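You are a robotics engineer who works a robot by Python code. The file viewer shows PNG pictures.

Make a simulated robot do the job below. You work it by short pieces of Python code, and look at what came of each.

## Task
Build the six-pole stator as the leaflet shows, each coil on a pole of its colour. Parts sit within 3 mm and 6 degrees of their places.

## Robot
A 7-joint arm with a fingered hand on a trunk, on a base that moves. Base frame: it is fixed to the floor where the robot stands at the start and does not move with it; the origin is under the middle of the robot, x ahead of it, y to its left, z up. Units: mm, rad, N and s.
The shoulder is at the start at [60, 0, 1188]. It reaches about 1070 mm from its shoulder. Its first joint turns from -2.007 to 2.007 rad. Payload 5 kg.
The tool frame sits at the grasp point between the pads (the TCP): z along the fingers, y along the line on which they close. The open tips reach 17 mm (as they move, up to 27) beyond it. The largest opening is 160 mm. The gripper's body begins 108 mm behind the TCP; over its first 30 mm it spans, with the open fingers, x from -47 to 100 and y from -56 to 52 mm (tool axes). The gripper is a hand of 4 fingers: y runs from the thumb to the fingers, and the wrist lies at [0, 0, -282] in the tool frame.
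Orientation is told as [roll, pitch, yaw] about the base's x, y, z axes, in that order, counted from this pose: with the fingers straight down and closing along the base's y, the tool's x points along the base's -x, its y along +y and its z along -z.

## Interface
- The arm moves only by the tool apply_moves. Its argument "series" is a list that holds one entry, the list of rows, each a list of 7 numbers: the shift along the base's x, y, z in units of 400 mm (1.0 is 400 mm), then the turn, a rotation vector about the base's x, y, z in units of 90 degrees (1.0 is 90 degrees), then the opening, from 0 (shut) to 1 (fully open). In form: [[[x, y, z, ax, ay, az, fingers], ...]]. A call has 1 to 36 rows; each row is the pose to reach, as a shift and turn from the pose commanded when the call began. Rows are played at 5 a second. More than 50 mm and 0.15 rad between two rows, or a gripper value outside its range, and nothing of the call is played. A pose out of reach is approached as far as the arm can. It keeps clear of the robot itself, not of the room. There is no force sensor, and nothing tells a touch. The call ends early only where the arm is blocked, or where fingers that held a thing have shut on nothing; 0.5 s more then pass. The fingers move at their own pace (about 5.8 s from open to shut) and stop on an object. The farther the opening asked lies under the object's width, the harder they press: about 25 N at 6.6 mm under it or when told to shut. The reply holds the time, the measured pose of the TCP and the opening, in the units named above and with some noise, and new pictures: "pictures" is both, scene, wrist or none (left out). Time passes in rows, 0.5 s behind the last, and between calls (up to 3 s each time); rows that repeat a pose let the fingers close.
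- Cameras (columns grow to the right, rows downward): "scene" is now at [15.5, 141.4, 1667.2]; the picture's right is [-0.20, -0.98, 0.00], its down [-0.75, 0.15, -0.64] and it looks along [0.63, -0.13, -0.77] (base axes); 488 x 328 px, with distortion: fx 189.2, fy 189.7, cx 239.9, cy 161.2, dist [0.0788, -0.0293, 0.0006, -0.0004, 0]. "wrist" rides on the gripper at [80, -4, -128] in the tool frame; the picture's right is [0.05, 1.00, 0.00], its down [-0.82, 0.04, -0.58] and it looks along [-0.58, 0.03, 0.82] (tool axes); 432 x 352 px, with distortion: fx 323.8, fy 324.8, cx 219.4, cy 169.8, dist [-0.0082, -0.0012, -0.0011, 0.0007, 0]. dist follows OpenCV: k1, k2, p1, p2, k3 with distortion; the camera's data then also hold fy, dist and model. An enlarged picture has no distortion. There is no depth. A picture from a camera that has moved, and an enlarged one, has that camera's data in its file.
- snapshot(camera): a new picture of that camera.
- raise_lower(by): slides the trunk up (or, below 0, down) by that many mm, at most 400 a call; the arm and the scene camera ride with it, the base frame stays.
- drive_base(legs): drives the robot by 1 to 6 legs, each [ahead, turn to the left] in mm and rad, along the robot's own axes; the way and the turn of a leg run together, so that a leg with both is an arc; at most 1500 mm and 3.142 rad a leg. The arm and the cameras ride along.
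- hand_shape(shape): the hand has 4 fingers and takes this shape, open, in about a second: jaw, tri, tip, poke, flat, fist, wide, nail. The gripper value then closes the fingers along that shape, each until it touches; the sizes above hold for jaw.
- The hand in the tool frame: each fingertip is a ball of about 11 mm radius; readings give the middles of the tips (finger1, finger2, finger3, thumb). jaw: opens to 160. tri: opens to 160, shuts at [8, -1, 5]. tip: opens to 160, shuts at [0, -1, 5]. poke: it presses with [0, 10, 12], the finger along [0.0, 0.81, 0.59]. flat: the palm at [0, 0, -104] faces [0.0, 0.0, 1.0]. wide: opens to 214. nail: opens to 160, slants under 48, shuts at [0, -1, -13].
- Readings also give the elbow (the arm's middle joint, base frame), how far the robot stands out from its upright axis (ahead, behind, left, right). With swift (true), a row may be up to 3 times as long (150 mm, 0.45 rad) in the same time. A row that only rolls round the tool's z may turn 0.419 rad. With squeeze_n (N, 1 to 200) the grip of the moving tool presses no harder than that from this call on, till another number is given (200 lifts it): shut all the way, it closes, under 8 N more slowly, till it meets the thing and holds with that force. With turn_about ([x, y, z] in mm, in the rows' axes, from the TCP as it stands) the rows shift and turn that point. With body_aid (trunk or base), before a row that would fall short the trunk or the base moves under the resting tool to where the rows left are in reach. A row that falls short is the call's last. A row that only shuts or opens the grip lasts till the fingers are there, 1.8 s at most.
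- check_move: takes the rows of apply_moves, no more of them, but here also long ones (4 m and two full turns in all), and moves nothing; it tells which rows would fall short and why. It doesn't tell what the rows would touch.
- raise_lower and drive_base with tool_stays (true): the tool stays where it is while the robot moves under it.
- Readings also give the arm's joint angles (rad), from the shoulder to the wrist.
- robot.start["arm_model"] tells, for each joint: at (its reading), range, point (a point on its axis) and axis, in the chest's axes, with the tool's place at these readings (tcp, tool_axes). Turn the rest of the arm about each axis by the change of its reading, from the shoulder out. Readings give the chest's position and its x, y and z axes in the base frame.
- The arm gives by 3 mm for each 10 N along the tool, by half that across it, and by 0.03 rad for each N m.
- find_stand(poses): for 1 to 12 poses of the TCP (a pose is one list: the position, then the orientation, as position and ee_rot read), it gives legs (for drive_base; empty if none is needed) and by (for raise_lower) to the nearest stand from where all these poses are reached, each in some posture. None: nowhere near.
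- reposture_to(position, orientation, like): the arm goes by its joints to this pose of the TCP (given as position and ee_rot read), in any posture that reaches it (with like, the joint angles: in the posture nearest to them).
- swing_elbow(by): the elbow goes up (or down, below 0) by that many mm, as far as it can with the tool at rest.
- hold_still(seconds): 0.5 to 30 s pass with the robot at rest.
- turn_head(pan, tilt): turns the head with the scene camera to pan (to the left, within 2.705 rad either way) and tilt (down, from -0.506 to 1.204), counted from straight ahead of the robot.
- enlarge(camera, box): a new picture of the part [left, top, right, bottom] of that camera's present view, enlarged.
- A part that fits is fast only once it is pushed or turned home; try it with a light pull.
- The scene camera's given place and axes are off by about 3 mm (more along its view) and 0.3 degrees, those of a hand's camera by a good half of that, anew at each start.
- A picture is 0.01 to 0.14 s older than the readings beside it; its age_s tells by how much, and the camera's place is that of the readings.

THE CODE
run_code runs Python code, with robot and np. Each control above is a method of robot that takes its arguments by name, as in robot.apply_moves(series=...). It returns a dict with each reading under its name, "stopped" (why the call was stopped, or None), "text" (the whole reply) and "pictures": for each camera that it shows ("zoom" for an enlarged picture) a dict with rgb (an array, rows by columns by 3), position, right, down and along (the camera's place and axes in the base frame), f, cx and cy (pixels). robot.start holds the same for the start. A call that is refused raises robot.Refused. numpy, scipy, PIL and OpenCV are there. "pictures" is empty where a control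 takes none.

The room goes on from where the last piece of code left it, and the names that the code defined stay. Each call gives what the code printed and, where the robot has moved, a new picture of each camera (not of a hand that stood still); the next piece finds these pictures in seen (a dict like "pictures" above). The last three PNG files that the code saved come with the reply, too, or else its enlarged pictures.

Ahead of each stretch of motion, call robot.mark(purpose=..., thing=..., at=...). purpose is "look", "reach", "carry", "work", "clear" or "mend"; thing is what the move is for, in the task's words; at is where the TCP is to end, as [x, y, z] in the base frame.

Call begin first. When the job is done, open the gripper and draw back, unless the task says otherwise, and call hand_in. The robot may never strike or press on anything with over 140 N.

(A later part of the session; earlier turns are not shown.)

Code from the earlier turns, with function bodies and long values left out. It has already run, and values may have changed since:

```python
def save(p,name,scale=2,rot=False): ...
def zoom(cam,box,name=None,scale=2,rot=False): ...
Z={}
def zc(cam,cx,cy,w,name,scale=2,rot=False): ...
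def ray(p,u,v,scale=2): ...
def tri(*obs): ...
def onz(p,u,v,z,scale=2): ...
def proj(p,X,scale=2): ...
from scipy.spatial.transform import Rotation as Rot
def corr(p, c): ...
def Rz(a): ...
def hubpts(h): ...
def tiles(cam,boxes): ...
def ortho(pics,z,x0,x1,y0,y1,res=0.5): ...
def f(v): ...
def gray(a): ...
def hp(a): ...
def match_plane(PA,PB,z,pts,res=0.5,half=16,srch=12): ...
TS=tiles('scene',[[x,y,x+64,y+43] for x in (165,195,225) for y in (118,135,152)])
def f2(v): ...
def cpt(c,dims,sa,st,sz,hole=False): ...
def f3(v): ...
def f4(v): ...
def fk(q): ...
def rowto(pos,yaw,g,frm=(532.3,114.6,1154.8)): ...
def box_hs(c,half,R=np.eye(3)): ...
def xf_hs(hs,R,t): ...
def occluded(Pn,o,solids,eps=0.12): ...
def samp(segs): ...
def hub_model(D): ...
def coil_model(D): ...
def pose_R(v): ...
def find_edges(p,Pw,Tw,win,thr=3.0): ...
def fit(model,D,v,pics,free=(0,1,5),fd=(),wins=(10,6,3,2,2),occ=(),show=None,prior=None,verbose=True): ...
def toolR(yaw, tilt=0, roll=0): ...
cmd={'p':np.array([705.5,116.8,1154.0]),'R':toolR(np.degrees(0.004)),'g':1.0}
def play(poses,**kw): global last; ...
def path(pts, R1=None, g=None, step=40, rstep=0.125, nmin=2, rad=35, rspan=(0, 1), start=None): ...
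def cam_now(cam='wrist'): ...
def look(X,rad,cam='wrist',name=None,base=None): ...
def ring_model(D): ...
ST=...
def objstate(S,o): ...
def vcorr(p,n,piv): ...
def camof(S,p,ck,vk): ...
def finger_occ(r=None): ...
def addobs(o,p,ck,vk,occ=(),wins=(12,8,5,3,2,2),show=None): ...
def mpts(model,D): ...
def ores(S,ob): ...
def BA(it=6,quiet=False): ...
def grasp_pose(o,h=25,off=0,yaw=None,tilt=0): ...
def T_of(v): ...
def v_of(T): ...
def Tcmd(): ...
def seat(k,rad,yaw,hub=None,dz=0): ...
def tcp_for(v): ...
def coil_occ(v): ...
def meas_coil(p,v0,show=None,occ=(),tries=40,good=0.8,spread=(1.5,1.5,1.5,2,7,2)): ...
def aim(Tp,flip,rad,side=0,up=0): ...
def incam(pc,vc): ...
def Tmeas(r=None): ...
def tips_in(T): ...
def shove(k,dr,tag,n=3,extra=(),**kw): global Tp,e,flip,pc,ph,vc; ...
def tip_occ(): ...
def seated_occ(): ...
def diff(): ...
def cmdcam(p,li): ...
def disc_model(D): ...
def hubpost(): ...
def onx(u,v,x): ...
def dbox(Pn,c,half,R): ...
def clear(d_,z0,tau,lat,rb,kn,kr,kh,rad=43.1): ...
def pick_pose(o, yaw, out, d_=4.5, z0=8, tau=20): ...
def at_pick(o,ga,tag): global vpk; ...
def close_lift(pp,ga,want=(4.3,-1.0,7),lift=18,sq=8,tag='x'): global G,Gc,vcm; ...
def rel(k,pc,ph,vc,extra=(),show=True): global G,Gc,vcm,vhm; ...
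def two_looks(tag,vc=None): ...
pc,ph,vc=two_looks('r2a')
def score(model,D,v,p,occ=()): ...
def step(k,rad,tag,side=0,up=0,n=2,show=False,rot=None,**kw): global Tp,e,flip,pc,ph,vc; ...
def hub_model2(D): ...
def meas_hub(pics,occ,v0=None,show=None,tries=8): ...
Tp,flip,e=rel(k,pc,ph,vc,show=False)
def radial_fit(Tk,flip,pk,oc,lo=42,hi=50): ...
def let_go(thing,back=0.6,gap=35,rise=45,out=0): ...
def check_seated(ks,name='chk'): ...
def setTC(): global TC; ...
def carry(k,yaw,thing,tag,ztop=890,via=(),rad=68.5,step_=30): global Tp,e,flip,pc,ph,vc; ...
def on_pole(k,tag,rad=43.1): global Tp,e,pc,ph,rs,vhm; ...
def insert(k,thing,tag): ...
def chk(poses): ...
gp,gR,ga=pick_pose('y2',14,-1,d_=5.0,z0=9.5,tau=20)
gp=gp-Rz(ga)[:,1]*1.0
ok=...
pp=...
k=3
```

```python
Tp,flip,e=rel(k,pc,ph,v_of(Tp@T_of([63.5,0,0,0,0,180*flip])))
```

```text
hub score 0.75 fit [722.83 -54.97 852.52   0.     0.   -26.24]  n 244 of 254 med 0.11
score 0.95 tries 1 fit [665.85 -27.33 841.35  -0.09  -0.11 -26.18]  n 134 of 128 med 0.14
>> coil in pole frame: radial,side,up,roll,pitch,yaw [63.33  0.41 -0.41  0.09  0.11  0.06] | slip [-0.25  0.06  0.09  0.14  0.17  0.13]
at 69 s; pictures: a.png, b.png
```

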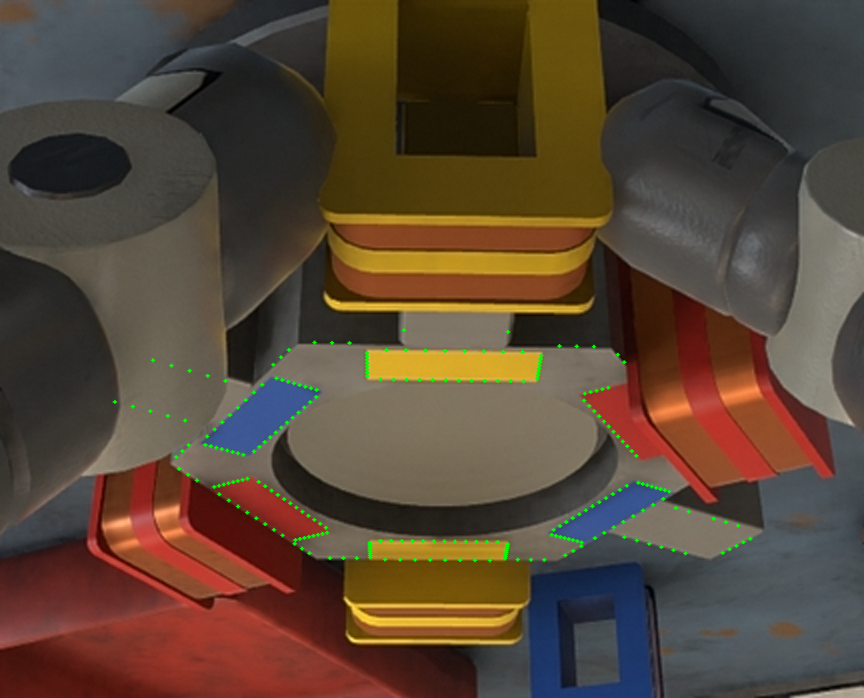

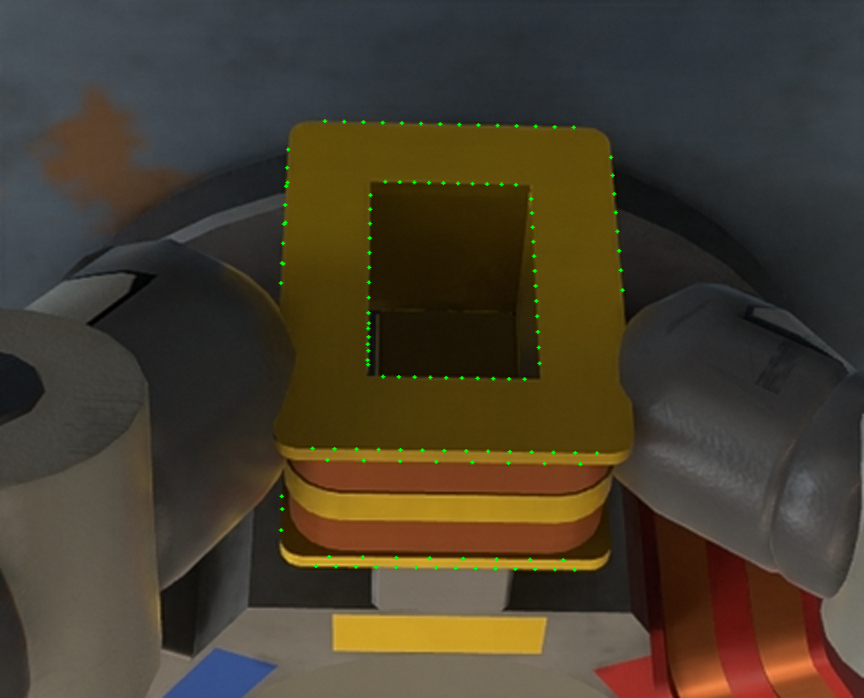

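```python
p0=cmd['p'].copy();Rr=cmd['R'];A=Tp[:3,:3]
play([(p0+A@[1.8,-0.4,0.3],Rr,0),(p0+A@[1.2,-0.7,0.6],Rr,0),(p0+A@[-0.8,-0.7,0.6],Rr,0)])
on_pole(k,'y2c',60.5)
```

```text
rows 3 t 70.1 stopped None pos [663.6, -24.0, 856.0] err [0.19 1.05 0.58] [-0.15 -0.16  0.05] gap 26.3 
 tips [[30.8, 95.6, 4.5], [-0.1, 22.3, 5.8], [-30.1, 95.5, 3.9], [0.1, -26.2, 4.5]] q [-0.429, 0.583, -0.417, 2.433, -0.321, -0.192, -0.569] trunk [-797.0, 193.0]
hub score 0.76 fit [723.68 -56.19 853.62   0.     0.   -26.29]  n 234 of 251 med 0.14
>> by the hand [61.68 -0.58 -0.06 -0.01  0.08  0.06] | coil seen at radial 61.80 (score 0.46)
   tcp seen [68.25 -1.18 12.67] minus cmd [ 0.51  0.25 -0.85] pinch [66.54 -0.13  8.04]
at 70 s; pictures: scene, wrist, c_y2c.png, h_y2c.png
```

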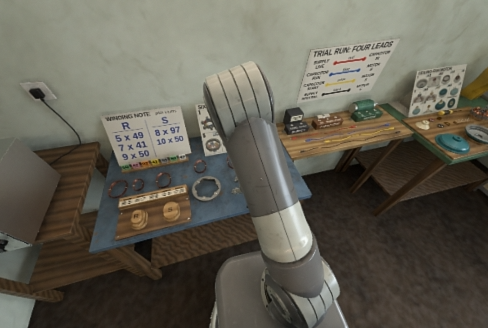

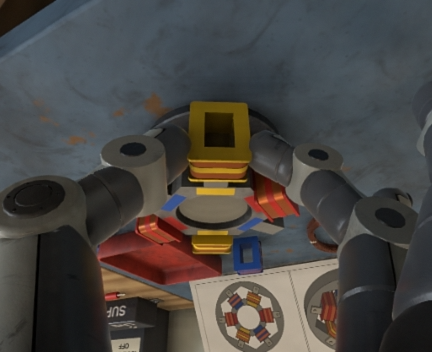

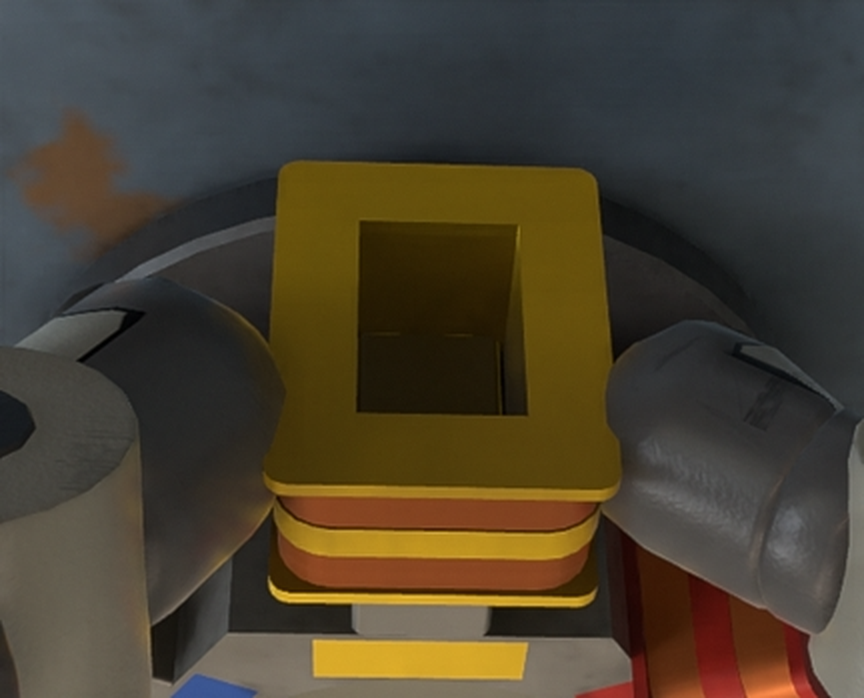

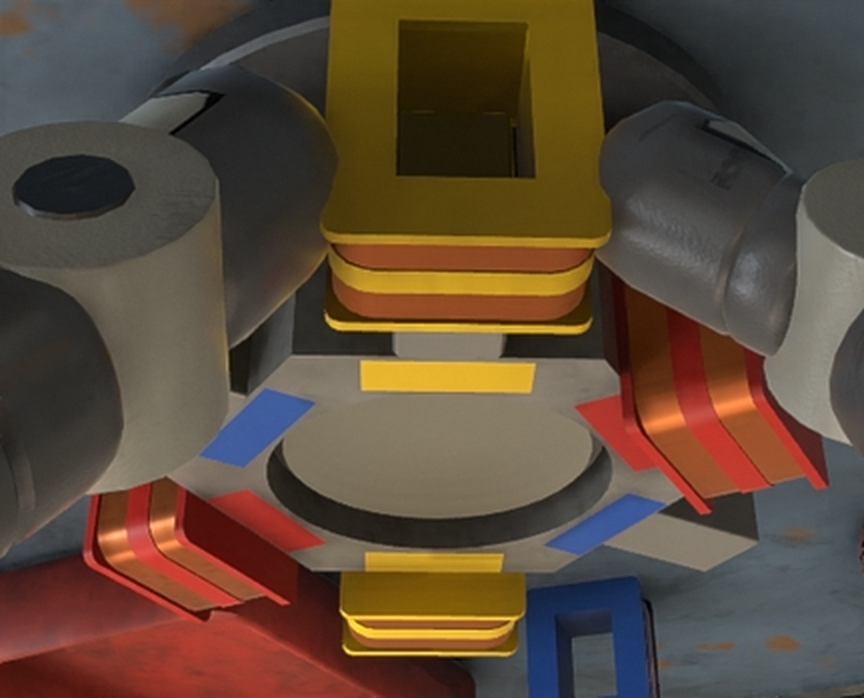

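```python
p0=cmd['p'].copy();A=Tp[:3,:3]
play([(p0+A@[-0.6,0.4,0],Rr,0),(p0+A@[-3.5,0.4,0],Rr,0)])
on_pole(k,'y2d',58)
if e[0]<58.9 and abs(rs[0]-e[0])<0.9:
    play(path([cmd['p']+Tp[:3,:3]@((np.array([41.6,0,0])-e[:3])*[1,.6,.6])],nmin=6))
    on_pole(k,'y2e')
```

```text
rows 2 t 71.0 stopped None pos [666.6, -26.1, 855.4] err [ 0.23  0.86 -0.02] [-0.15 -0.16  0.05] gap 26.3 
 tips [[30.8, 95.6, 4.5], [-0.1, 22.3, 5.8], [-30.1, 95.5, 3.9], [0.1, -26.2, 4.5]] q [-0.415, 0.581, -0.41, 2.426, -0.33, -0.187, -0.571] trunk [-797.0, 193.0]
hub score 0.77 fit [722.28 -56.33 853.39   0.     0.   -26.35]  n 229 of 246 med 0.12
>> by the hand [58.57 -0.28  0.75  0.07  0.08  0.07] | coil seen at radial 57.50 (score 0.54)
   tcp seen [65.14 -0.89 13.48] minus cmd [ 0.9   0.16 -0.04] pinch [63.42  0.17  8.86]
at 71 s; pictures: scene, wrist, c_y2d.png, h_y2d.png
```

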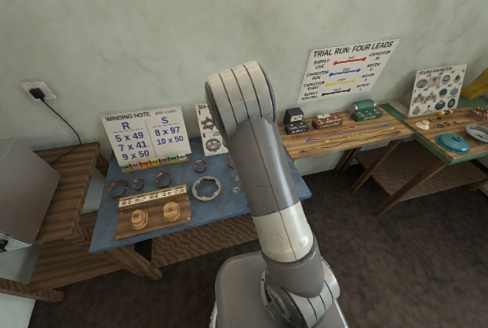

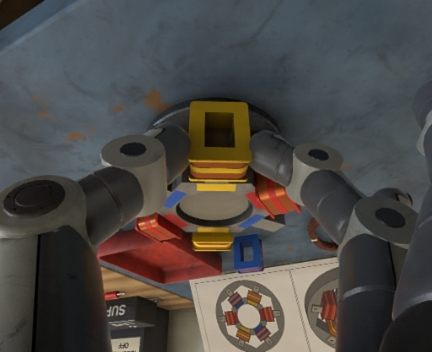

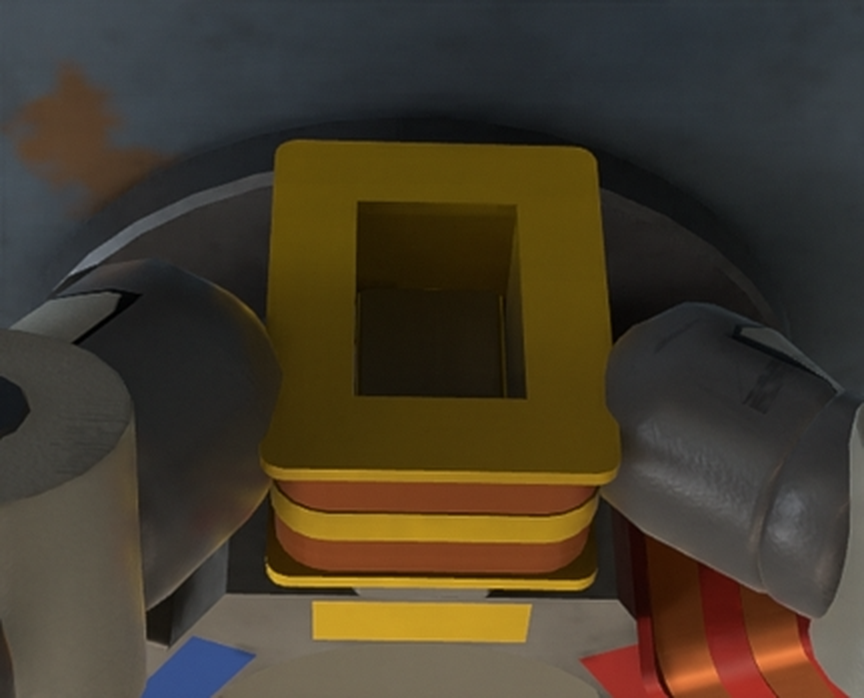

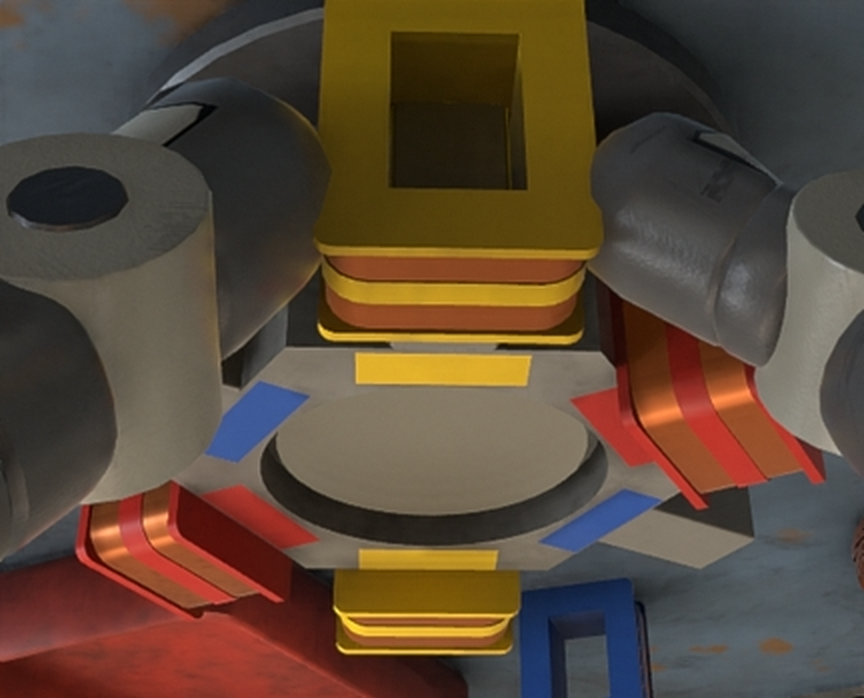

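```python
play(path([cmd['p']+Tp[:3,:3]@((np.array([42.0,0,0])-e[:3])*[1,.8,.9])],nmin=6))
on_pole(k,'y2e')
```

```text
rows 6 t 72.3 stopped None pos [679.8, -34.3, 855.3] err [-1.32  0.22  0.56] [-0.15 -0.16  0.05] gap 26.3 
 tips [[30.8, 95.6, 4.5], [-0.1, 22.3, 5.8], [-30.1, 95.5, 3.9], [0.1, -26.2, 4.5]] q [-0.361, 0.59, -0.379, 2.386, -0.367, -0.159, -0.576] trunk [-797.0, 193.0]
hub score 0.72 fit [724.25 -54.89 853.27   0.     0.   -26.25]  n 171 of 203 med 0.13
>> by the hand [42.96 -0.25 -0.31  0.01  0.04  0.11] | coil seen at radial 43.45 (score 0.67)
   tcp seen [49.52 -0.85 12.43] minus cmd [ 1.84  0.01 -0.42] pinch [47.81  0.2   7.8 ]
at 72 s; pictures: scene, wrist, c_y2e.png, h_y2e.png
```

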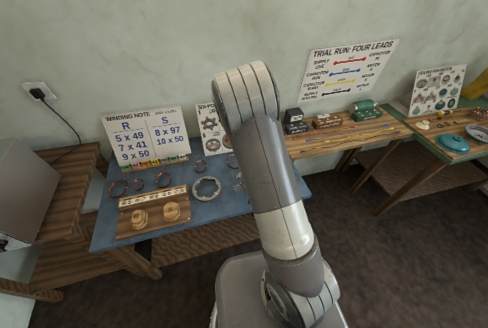

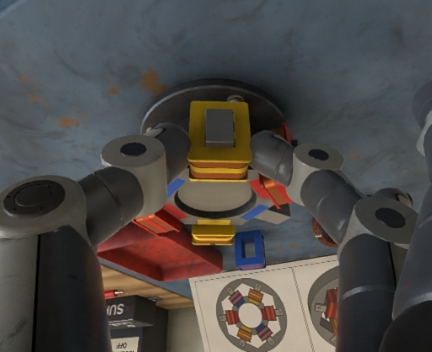

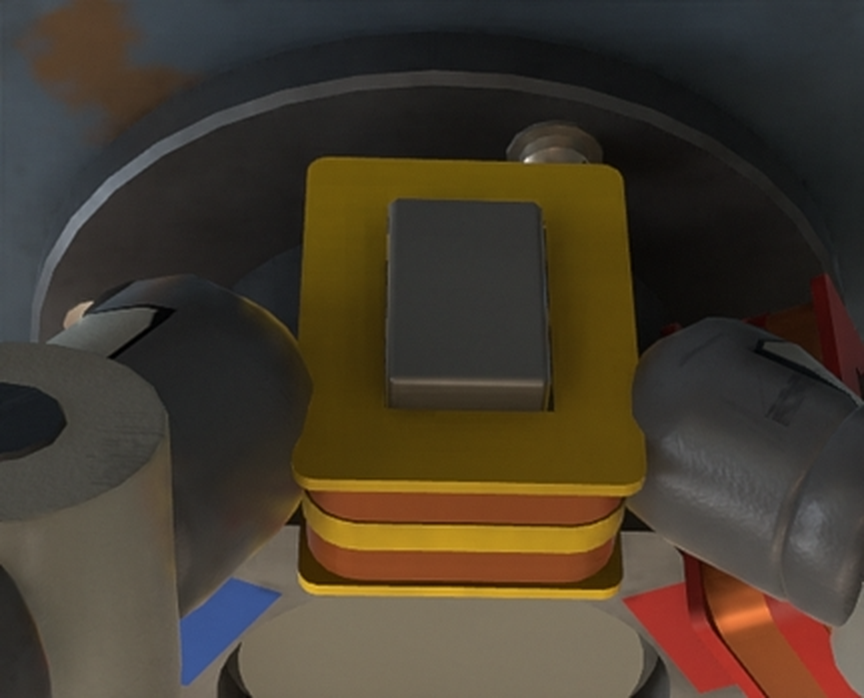

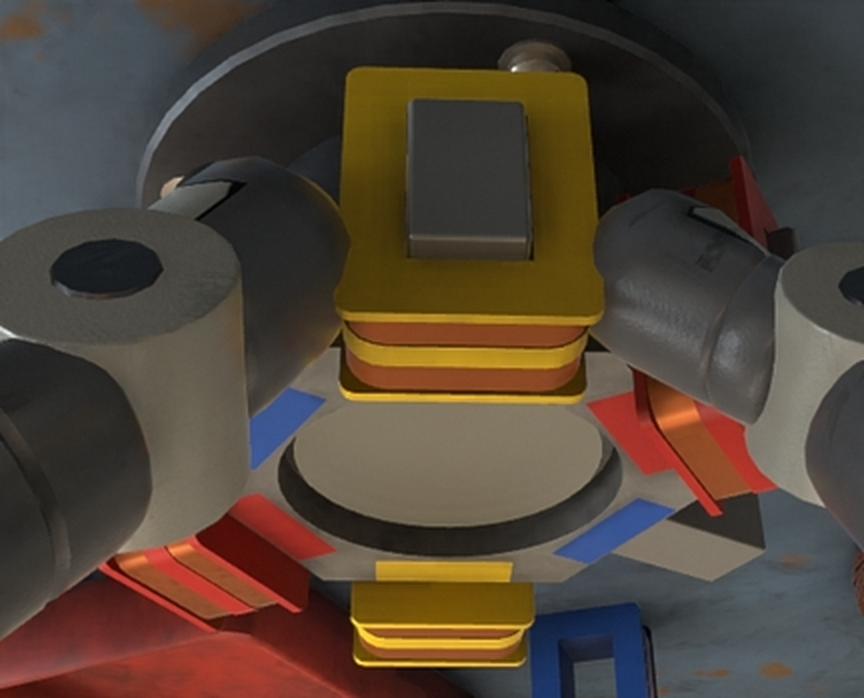

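```python
let_go('second yellow coil',back=1.0,gap=33,rise=48,out=8);SEATED=[2,5,0,3]
p,vh=check_seated(SEATED)
```

```text
rows 5 t 74.2 stopped None pos [672.2, -31.2, 903.6] err [-0.84 -0.66  0.86] [-0.2  -0.13 -0.08] gap 45.6 
 tips [[30.1, 124.3, -13.9], [0.3, 32.7, 6.0], [-30.4, 124.0, -13.7], [0.3, -34.5, 4.3]] q [-0.358, 0.429, -0.368, 2.424, -0.428, -0.021, -0.618] trunk [-797.0, 193.0]
hub score 0.74 fit [723.49 -55.37 852.97   0.     0.   -26.18]  n 189 of 188 med 0.14
pole 2 radial 43.25 score 0.77
pole 5 radial 43.10 score 0.78
pole 0 radial 43.05 score 0.92
pole 3 radial 43.05 score 0.71
at 74 s; pictures: scene, wrist, c_chk.png, h_chk.png
```

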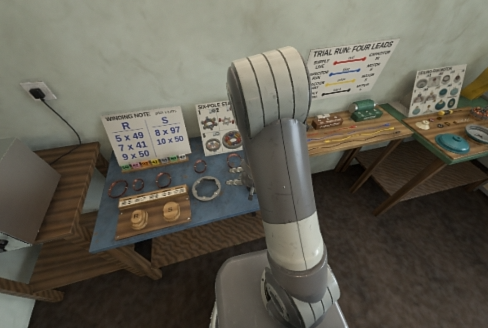

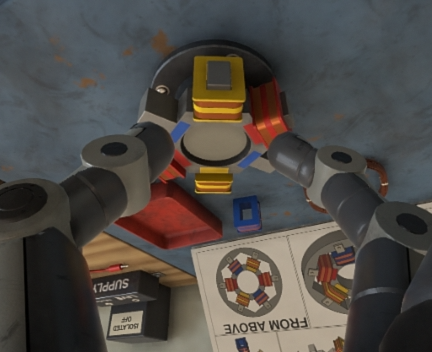

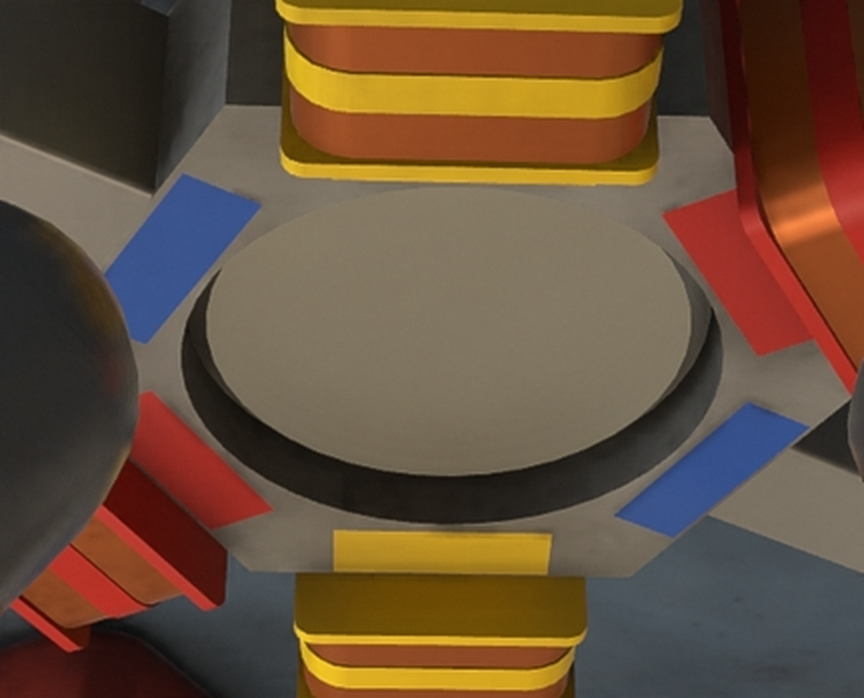

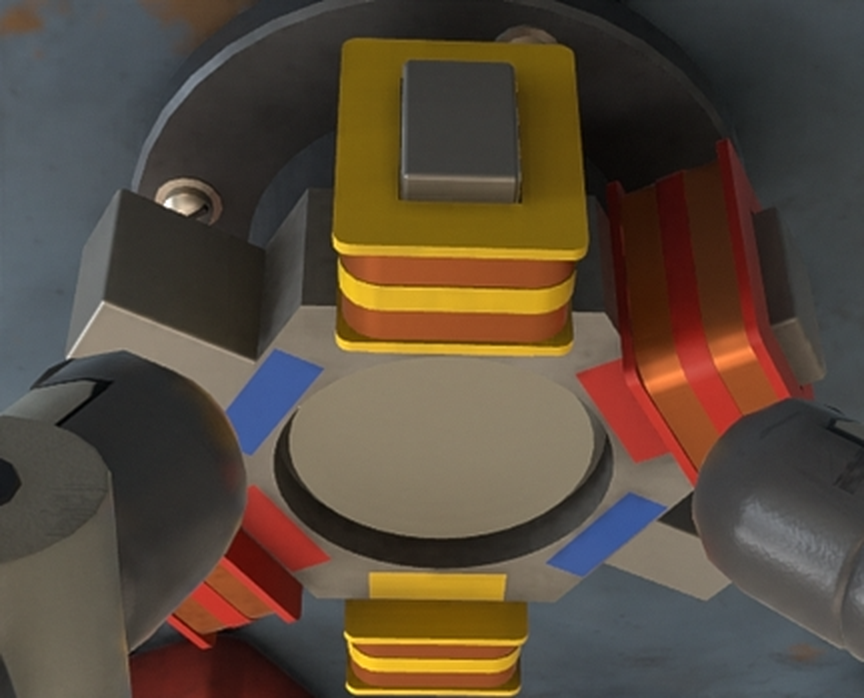

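```python
pA=look([880,-195,815],95,name='w_tray')
cams=[corr(pA,ST['cw'])]
TSc=[corr(p,ST['cs']) for p in TS]
outs=[]
for z in(801,826):
    outs.append(np.hstack([ortho(TSc,z,760,1000,-300,-100,0.5),ortho(cams,z,760,1000,-300,-100,0.5),ortho([corr(Z['w_all'],ST['cw'])],z,760,1000,-300,-100,0.5)]))
save(np.vstack(outs),'a.png',1)
```

```text
at 74 s; pictures: w_tray.png, a.png
```

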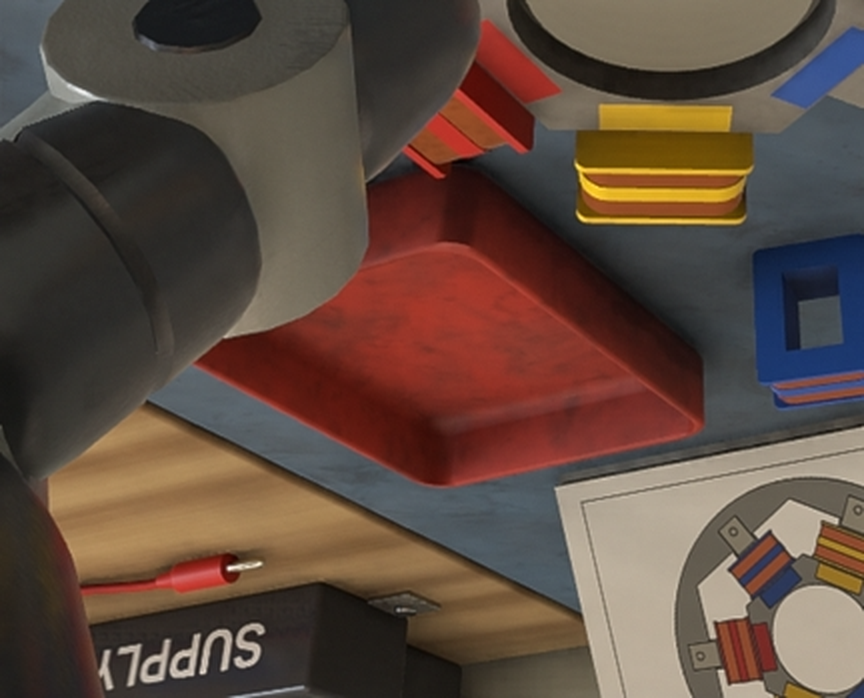

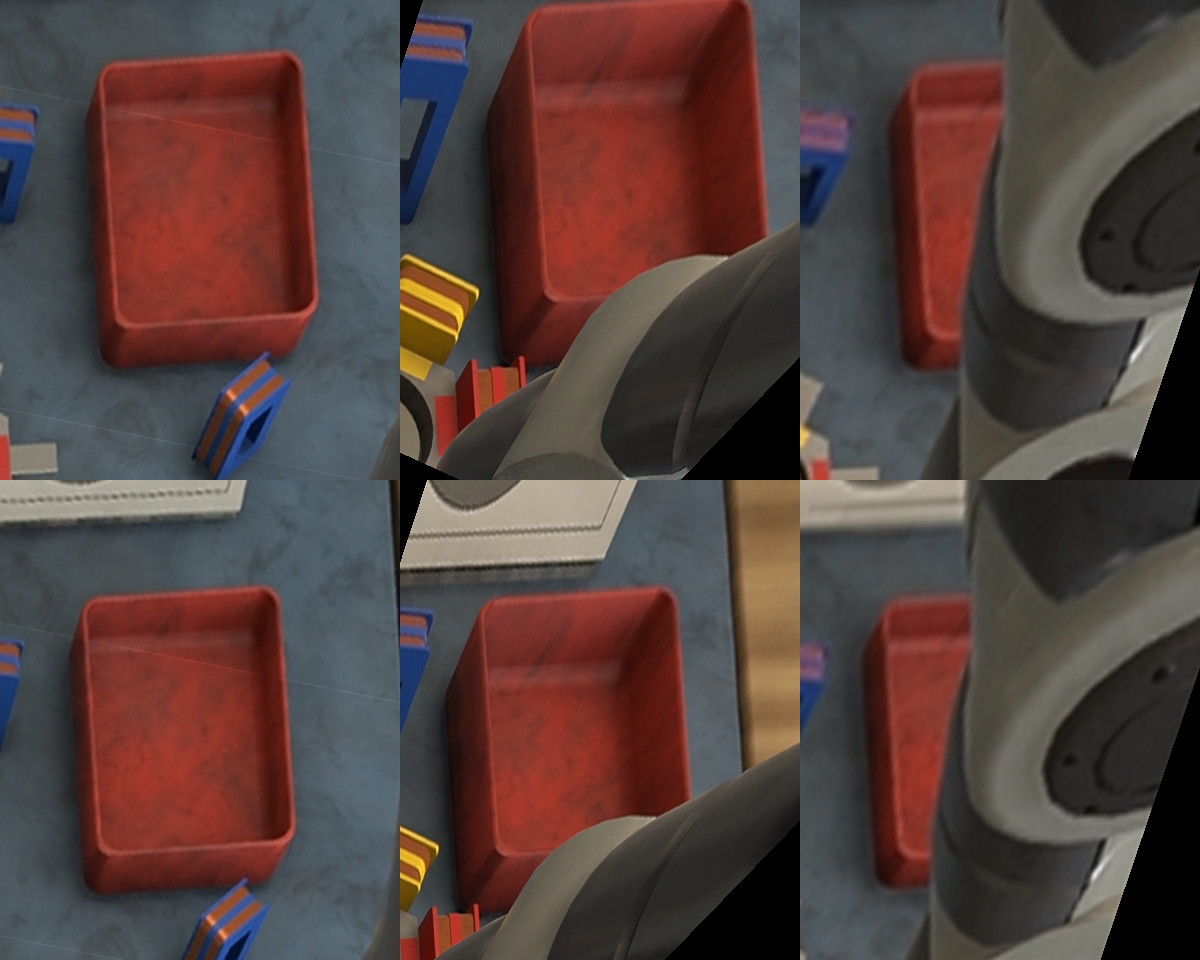

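```python
ST['hub'][3]=-26.3
gp,gR,ga=pick_pose('b2',-139,-1,d_=5.3,z0=10,tau=20);gp=gp-Rz(ga)[:,1]*0.7
ok=chk([((cmd['p']+gp+[0,0,70])/2,toolR(-83,-20,2)),(gp+[0,0,70],gR),(gp,gR),(gp+[0,0,70],gR),([795,-8,905],toolR(-146.5,-20,2)),([786,-15,856],toolR(-146.5,-20,2))])
if ok:
    robot.mark(purpose='reach',thing='first blue coil',at=[float(x) for x in gp])
    play(path([[gp[0],gp[1],903],gp],gR,46/160,step=36,rstep=0.14,rspan=(0,0.8),rad=35))
    pp=at_pick('b2',ga,'b2')
```

```text
every row is in reach
fingertips at the last pose, as now bent (base frame): [[882.0, -100.0, 863.0], [803.0, -44.0, 852.0], [834.0, -130.0, 884.0], [766.0, 14.0, 851.0]]
rows 26 t 79.8 stopped None pos [777.2, -207.6, 834.4] err [-1.58  0.2  -0.07] [-0.27  0.08 -0.02] gap 46.1 
 tips [[30.7, 125.2, -14.7], [-0.1, 33.4, 6.3], [-30.4, 124.0, -13.7], [0.9, -36.5, 4.1]] q [-0.208, 1.103, -0.663, 1.463, 0.07, 1.084, 0.133] trunk [-797.0, 193.0]
score 0.97 tries 1 fit [ 772.76 -210.83  820.25   -0.09   -0.02 -139.58]  n 165 of 159 med 0.14
pinch in coil frame [-5.93  0.32  9.45] pinch axis [-0.    1.    0.04]
at 80 s; pictures: scene, wrist, p_b2.png, a.png
```

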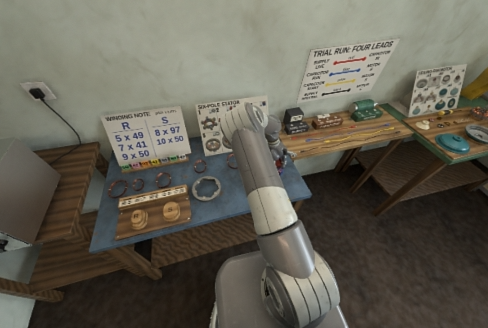

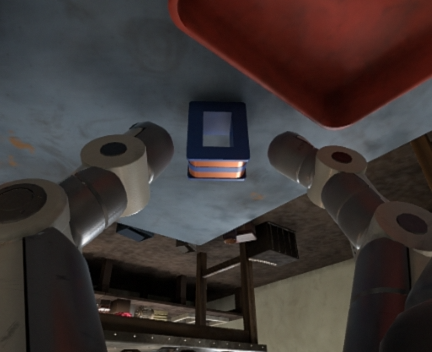

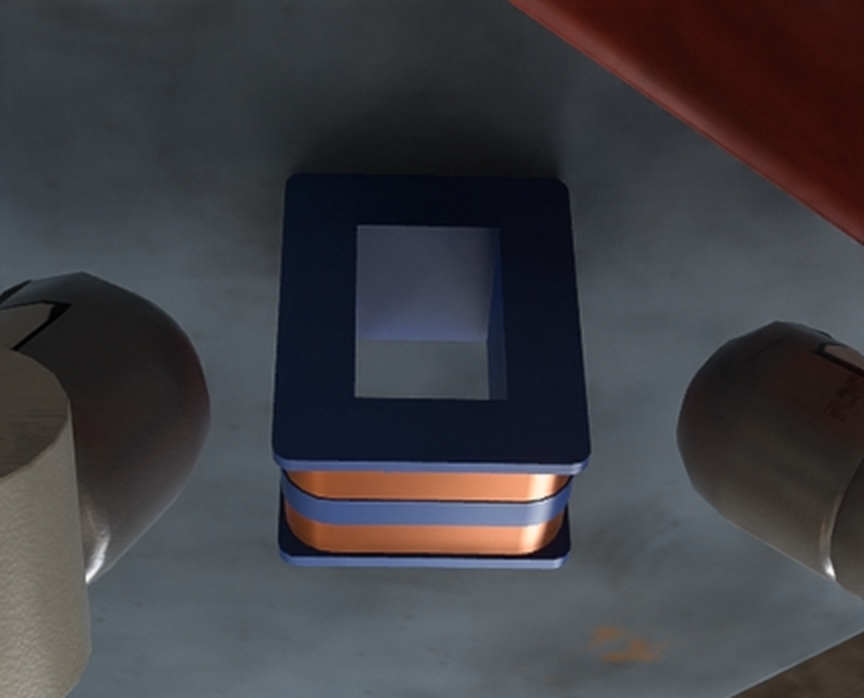

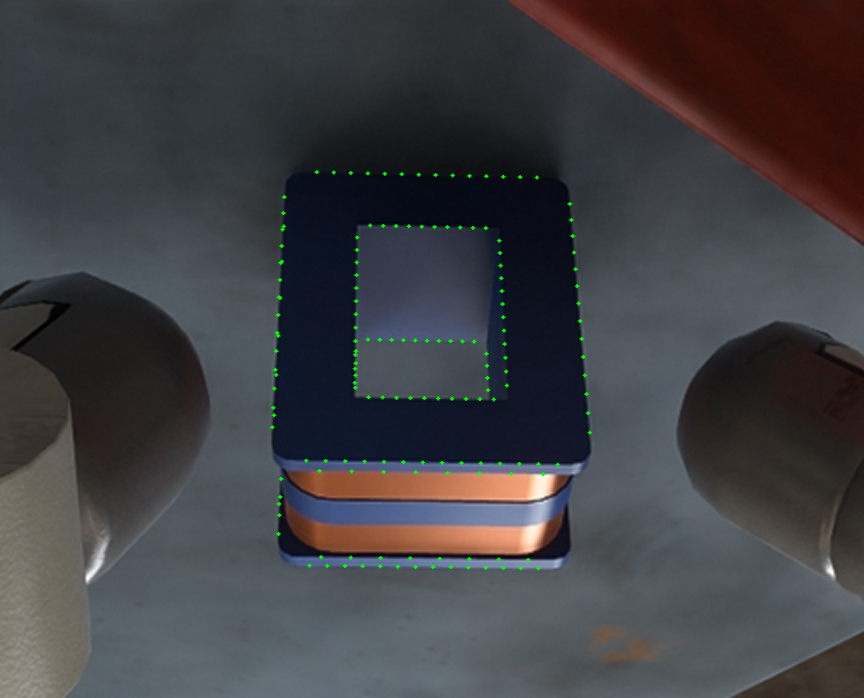

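```python
close_lift(pp,ga,want=(-5.4,-0.6,9.8),tag='b2')
k=1
carry(k,-146,'first blue coil','b2a',ztop=905,step_=34)
```

```text
rows 5 t 82.0 stopped None pos [777.8, -208.7, 852.9] err [ 0.03 -1.26  0.08] [-0.2  -0.   -0.02] gap 25.4 
 tips [[29.9, 99.4, 3.9], [0.3, 23.2, 5.9], [-29.8, 100.0, 2.6], [-0.3, -25.8, 3.7]] q [-0.215, 1.072, -0.675, 1.473, 0.051, 1.107, 0.122] trunk [-797.0, 193.0]
score 0.96 tries 1 fit [ 773.38 -213.65  838.22   -0.08    0.37 -139.93]  n 141 of 138 med 0.12
pinch in coil frame [-5.38 -1.65  8.96] pinch axis [-0.01  1.    0.04]
rows 13 t 85.0 stopped None pos [785.7, -14.7, 854.0] err [-0.26 -0.66 -1.49] [-0.08  0.12 -0.1 ] gap 25.4 
 tips [[29.9, 93.2, 4.3], [0.3, 23.2, 5.9], [-29.8, 95.1, 3.5], [-0.3, -25.8, 3.7]] q [-0.511, 1.077, -0.677, 1.457, 0.065, 1.279, 0.419] trunk [-797.0, 193.0]
hub score 0.84 fit [723.11 -55.95 852.31   0.     0.   -26.34]  n 208 of 208 med 0.1
score 0.98 tries 1 fit [ 781.58  -18.23  840.89   -0.19   -0.16 -146.54]  n 144 of 139 med 0.14
>> coil in pole frame: radial,side,up,roll,pitch,yaw [69.57 -1.02 -0.66  0.19  0.16 -0.2 ] | slip [-0.15  0.02  0.14 -0.11 -0.06 -0.21]
   tcp seen [76.57 -0.37 12.79] minus cmd [ 0.95 -1.02 -0.81] pinch [74.83  0.64  8.16]
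at 85 s; pictures: scene, wrist, h_b2a.png, a.png, b.png
```

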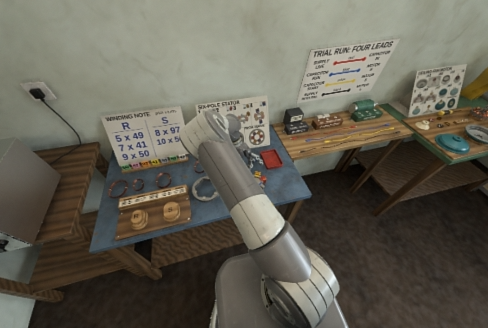

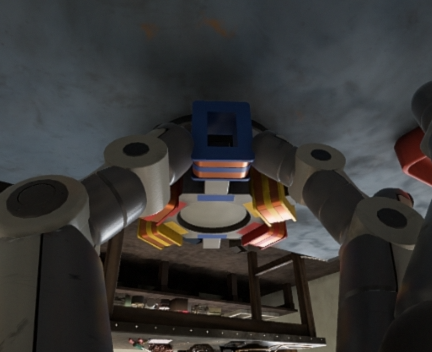

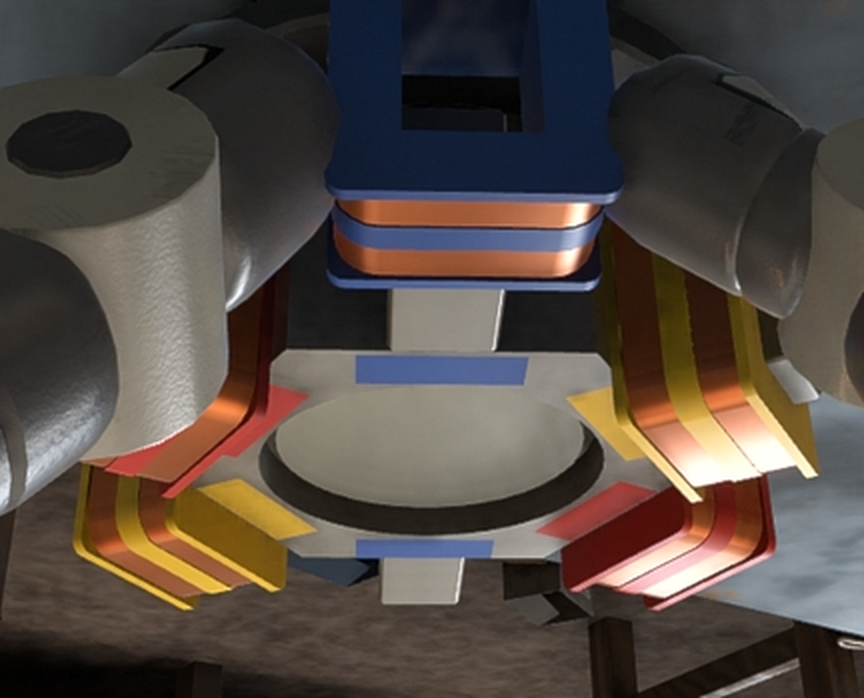

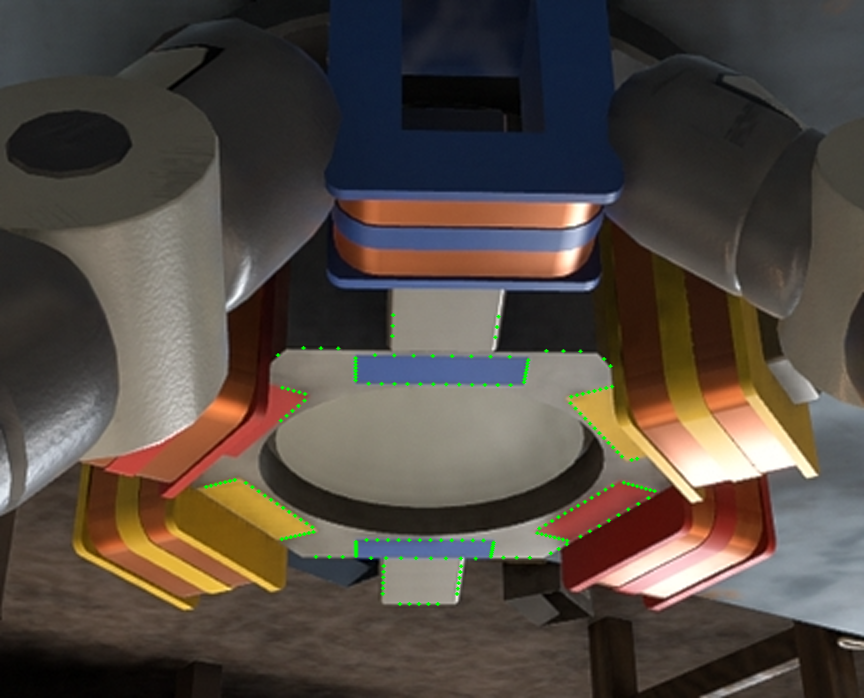

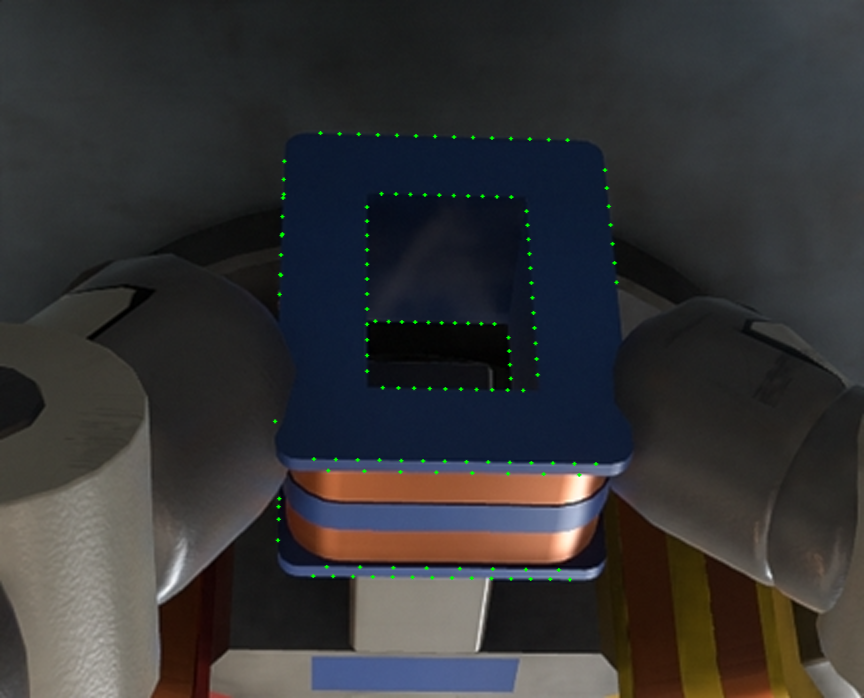

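```python
step(k,65.6,'b2b')
def insert(k,thing,tag):
    robot.mark(purpose='work',thing=thing,at=[float(x) for x in aim(Tp,flip,43.1)[0]])
    P=lambda r_: (cmd['p']+Tp[:3,:3]@(np.array([r_,0,0])-e[:3]),cmd['R'],0.0)
    play([P(max(e[0]-1.2,64.3)),P(62.5),P(60)])
    on_pole(k,tag+'1',60)
    if e[0]<61.3 and abs(rs[0]-e[0])<1.3:
        play(path([cmd['p']+Tp[:3,:3]@((np.array([41.7,0,0])-e[:3])*[1,.6,.6])],nmin=6))
        on_pole(k,tag+'2')
if np.abs(e[1:3]).max()<0.7 and np.abs(e[3:]).max()<1: insert(k,'first blue coil','b2c')
```

```text
rows 2 t 85.6 stopped None pos [781.8, -14.6, 854.6] err [-0.29  0.8  -1.54] [-0.02  0.02 -0.1 ] gap 25.4 
 tips [[29.9, 93.2, 4.3], [0.3, 23.2, 5.9], [-29.8, 95.1, 3.5], [-0.3, -25.8, 3.7]] q [-0.517, 1.07, -0.677, 1.475, 0.068, 1.267, 0.419] trunk [-797.0, 193.0]
hub score 0.79 fit [723.47 -54.93 854.88   0.     0.   -26.36]  n 221 of 222 med 0.15
score 0.97 tries 1 fit [ 777.77  -17.78  843.78   -0.07   -0.06 -146.51]  n 142 of 139 med 0.11
>> coil in pole frame: radial,side,up,roll,pitch,yaw [65.79  0.85 -0.34  0.07  0.06 -0.15] | slip [-0.03  0.01 -0.    0.04  0.05  0.04]
   tcp seen [72.74  1.52 13.12] minus cmd [ 1.1  -0.15 -1.14] pinch [71.    2.52  8.49]
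at 86 s; pictures: scene, wrist, c_b2b.png, h_b2b.png
```

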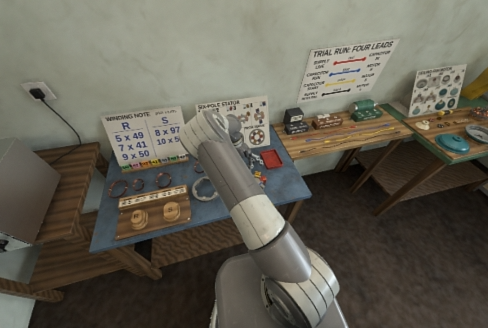

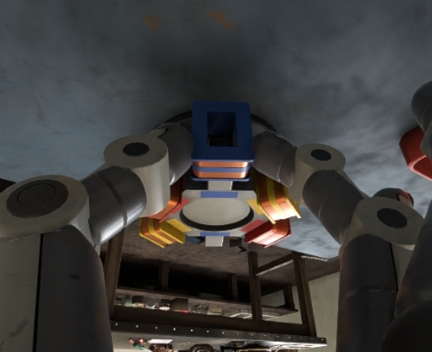

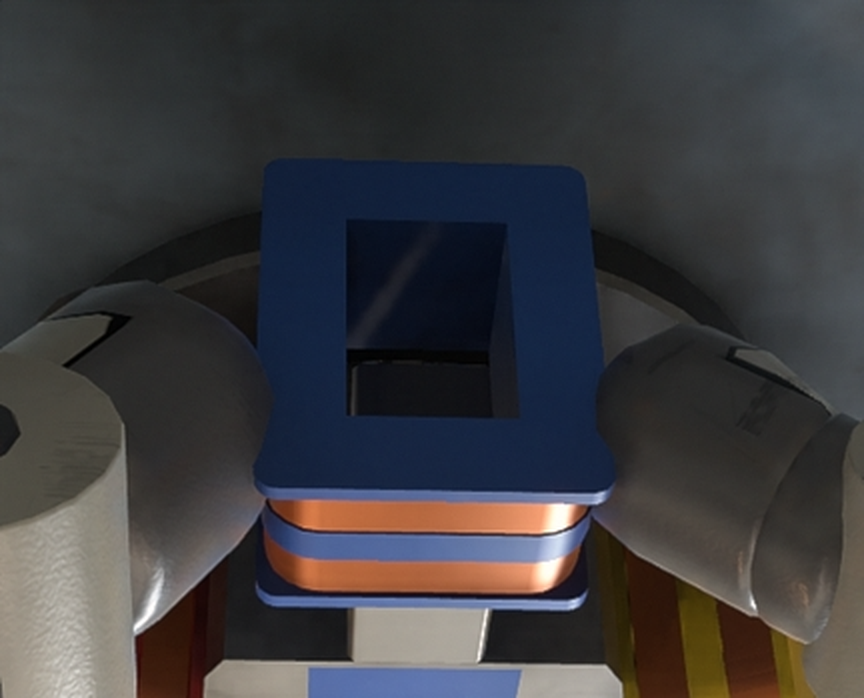

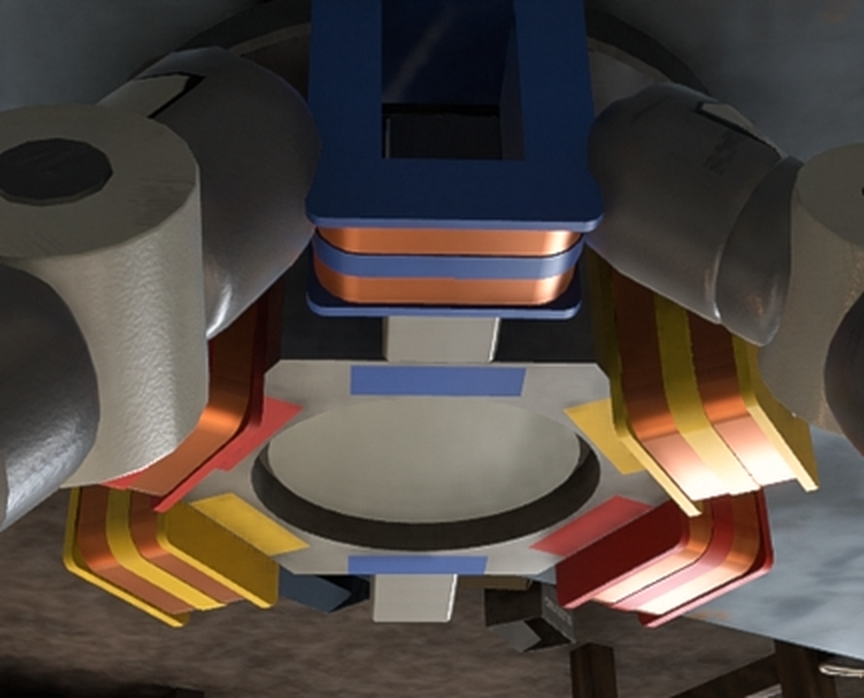

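```python
e[1]*=0.7
insert(k,'first blue coil','b2c')
```

```text
rows 3 t 86.5 stopped None pos [778.3, -18.6, 857.7] err [0.7  0.5  1.22] [-0.02  0.02 -0.1 ] gap 25.4 
 tips [[29.9, 93.2, 4.3], [0.3, 23.2, 5.9], [-29.8, 95.1, 3.5], [-0.3, -25.8, 3.7]] q [-0.515, 1.061, -0.679, 1.492, 0.07, 1.257, 0.415] trunk [-797.0, 193.0]
hub score 0.82 fit [723.01 -56.28 852.75   0.     0.   -26.4 ]  n 203 of 205 med 0.1
>> by the hand [60.85 -0.4   0.45  0.11  0.04 -0.14] | coil seen at radial 60.25 (score 0.53)
   tcp seen [67.79  0.27 13.9 ] minus cmd [ 1.94 -0.81 -0.69] pinch [66.06  1.27  9.27]
rows 6 t 88.1 stopped None pos [762.3, -29.0, 856.3] err [0.78 0.5  0.09] [-0.02  0.02 -0.1 ] gap 25.4 
 tips [[29.9, 93.2, 4.3], [0.3, 23.2, 5.9], [-29.8, 95.1, 3.5], [-0.3, -25.8, 3.7]] q [-0.52, 1.033, -0.682, 1.56, 0.084, 1.206, 0.41] trunk [-797.0, 193.0]
hub score 0.77 fit [721.4  -56.6  853.55   0.     0.   -26.4 ]  n 171 of 176 med 0.13
>> by the hand [42.93 -0.21  0.07  0.11  0.05 -0.16] | coil seen at radial 43.10 (score 0.64)
   tcp seen [49.88  0.45 13.52] minus cmd [ 3.17 -0.89 -0.8 ] pinch [48.14  1.46  8.89]
at 88 s; pictures: scene, wrist, h_b2c1.png, c_b2c2.png, h_b2c2.png
```

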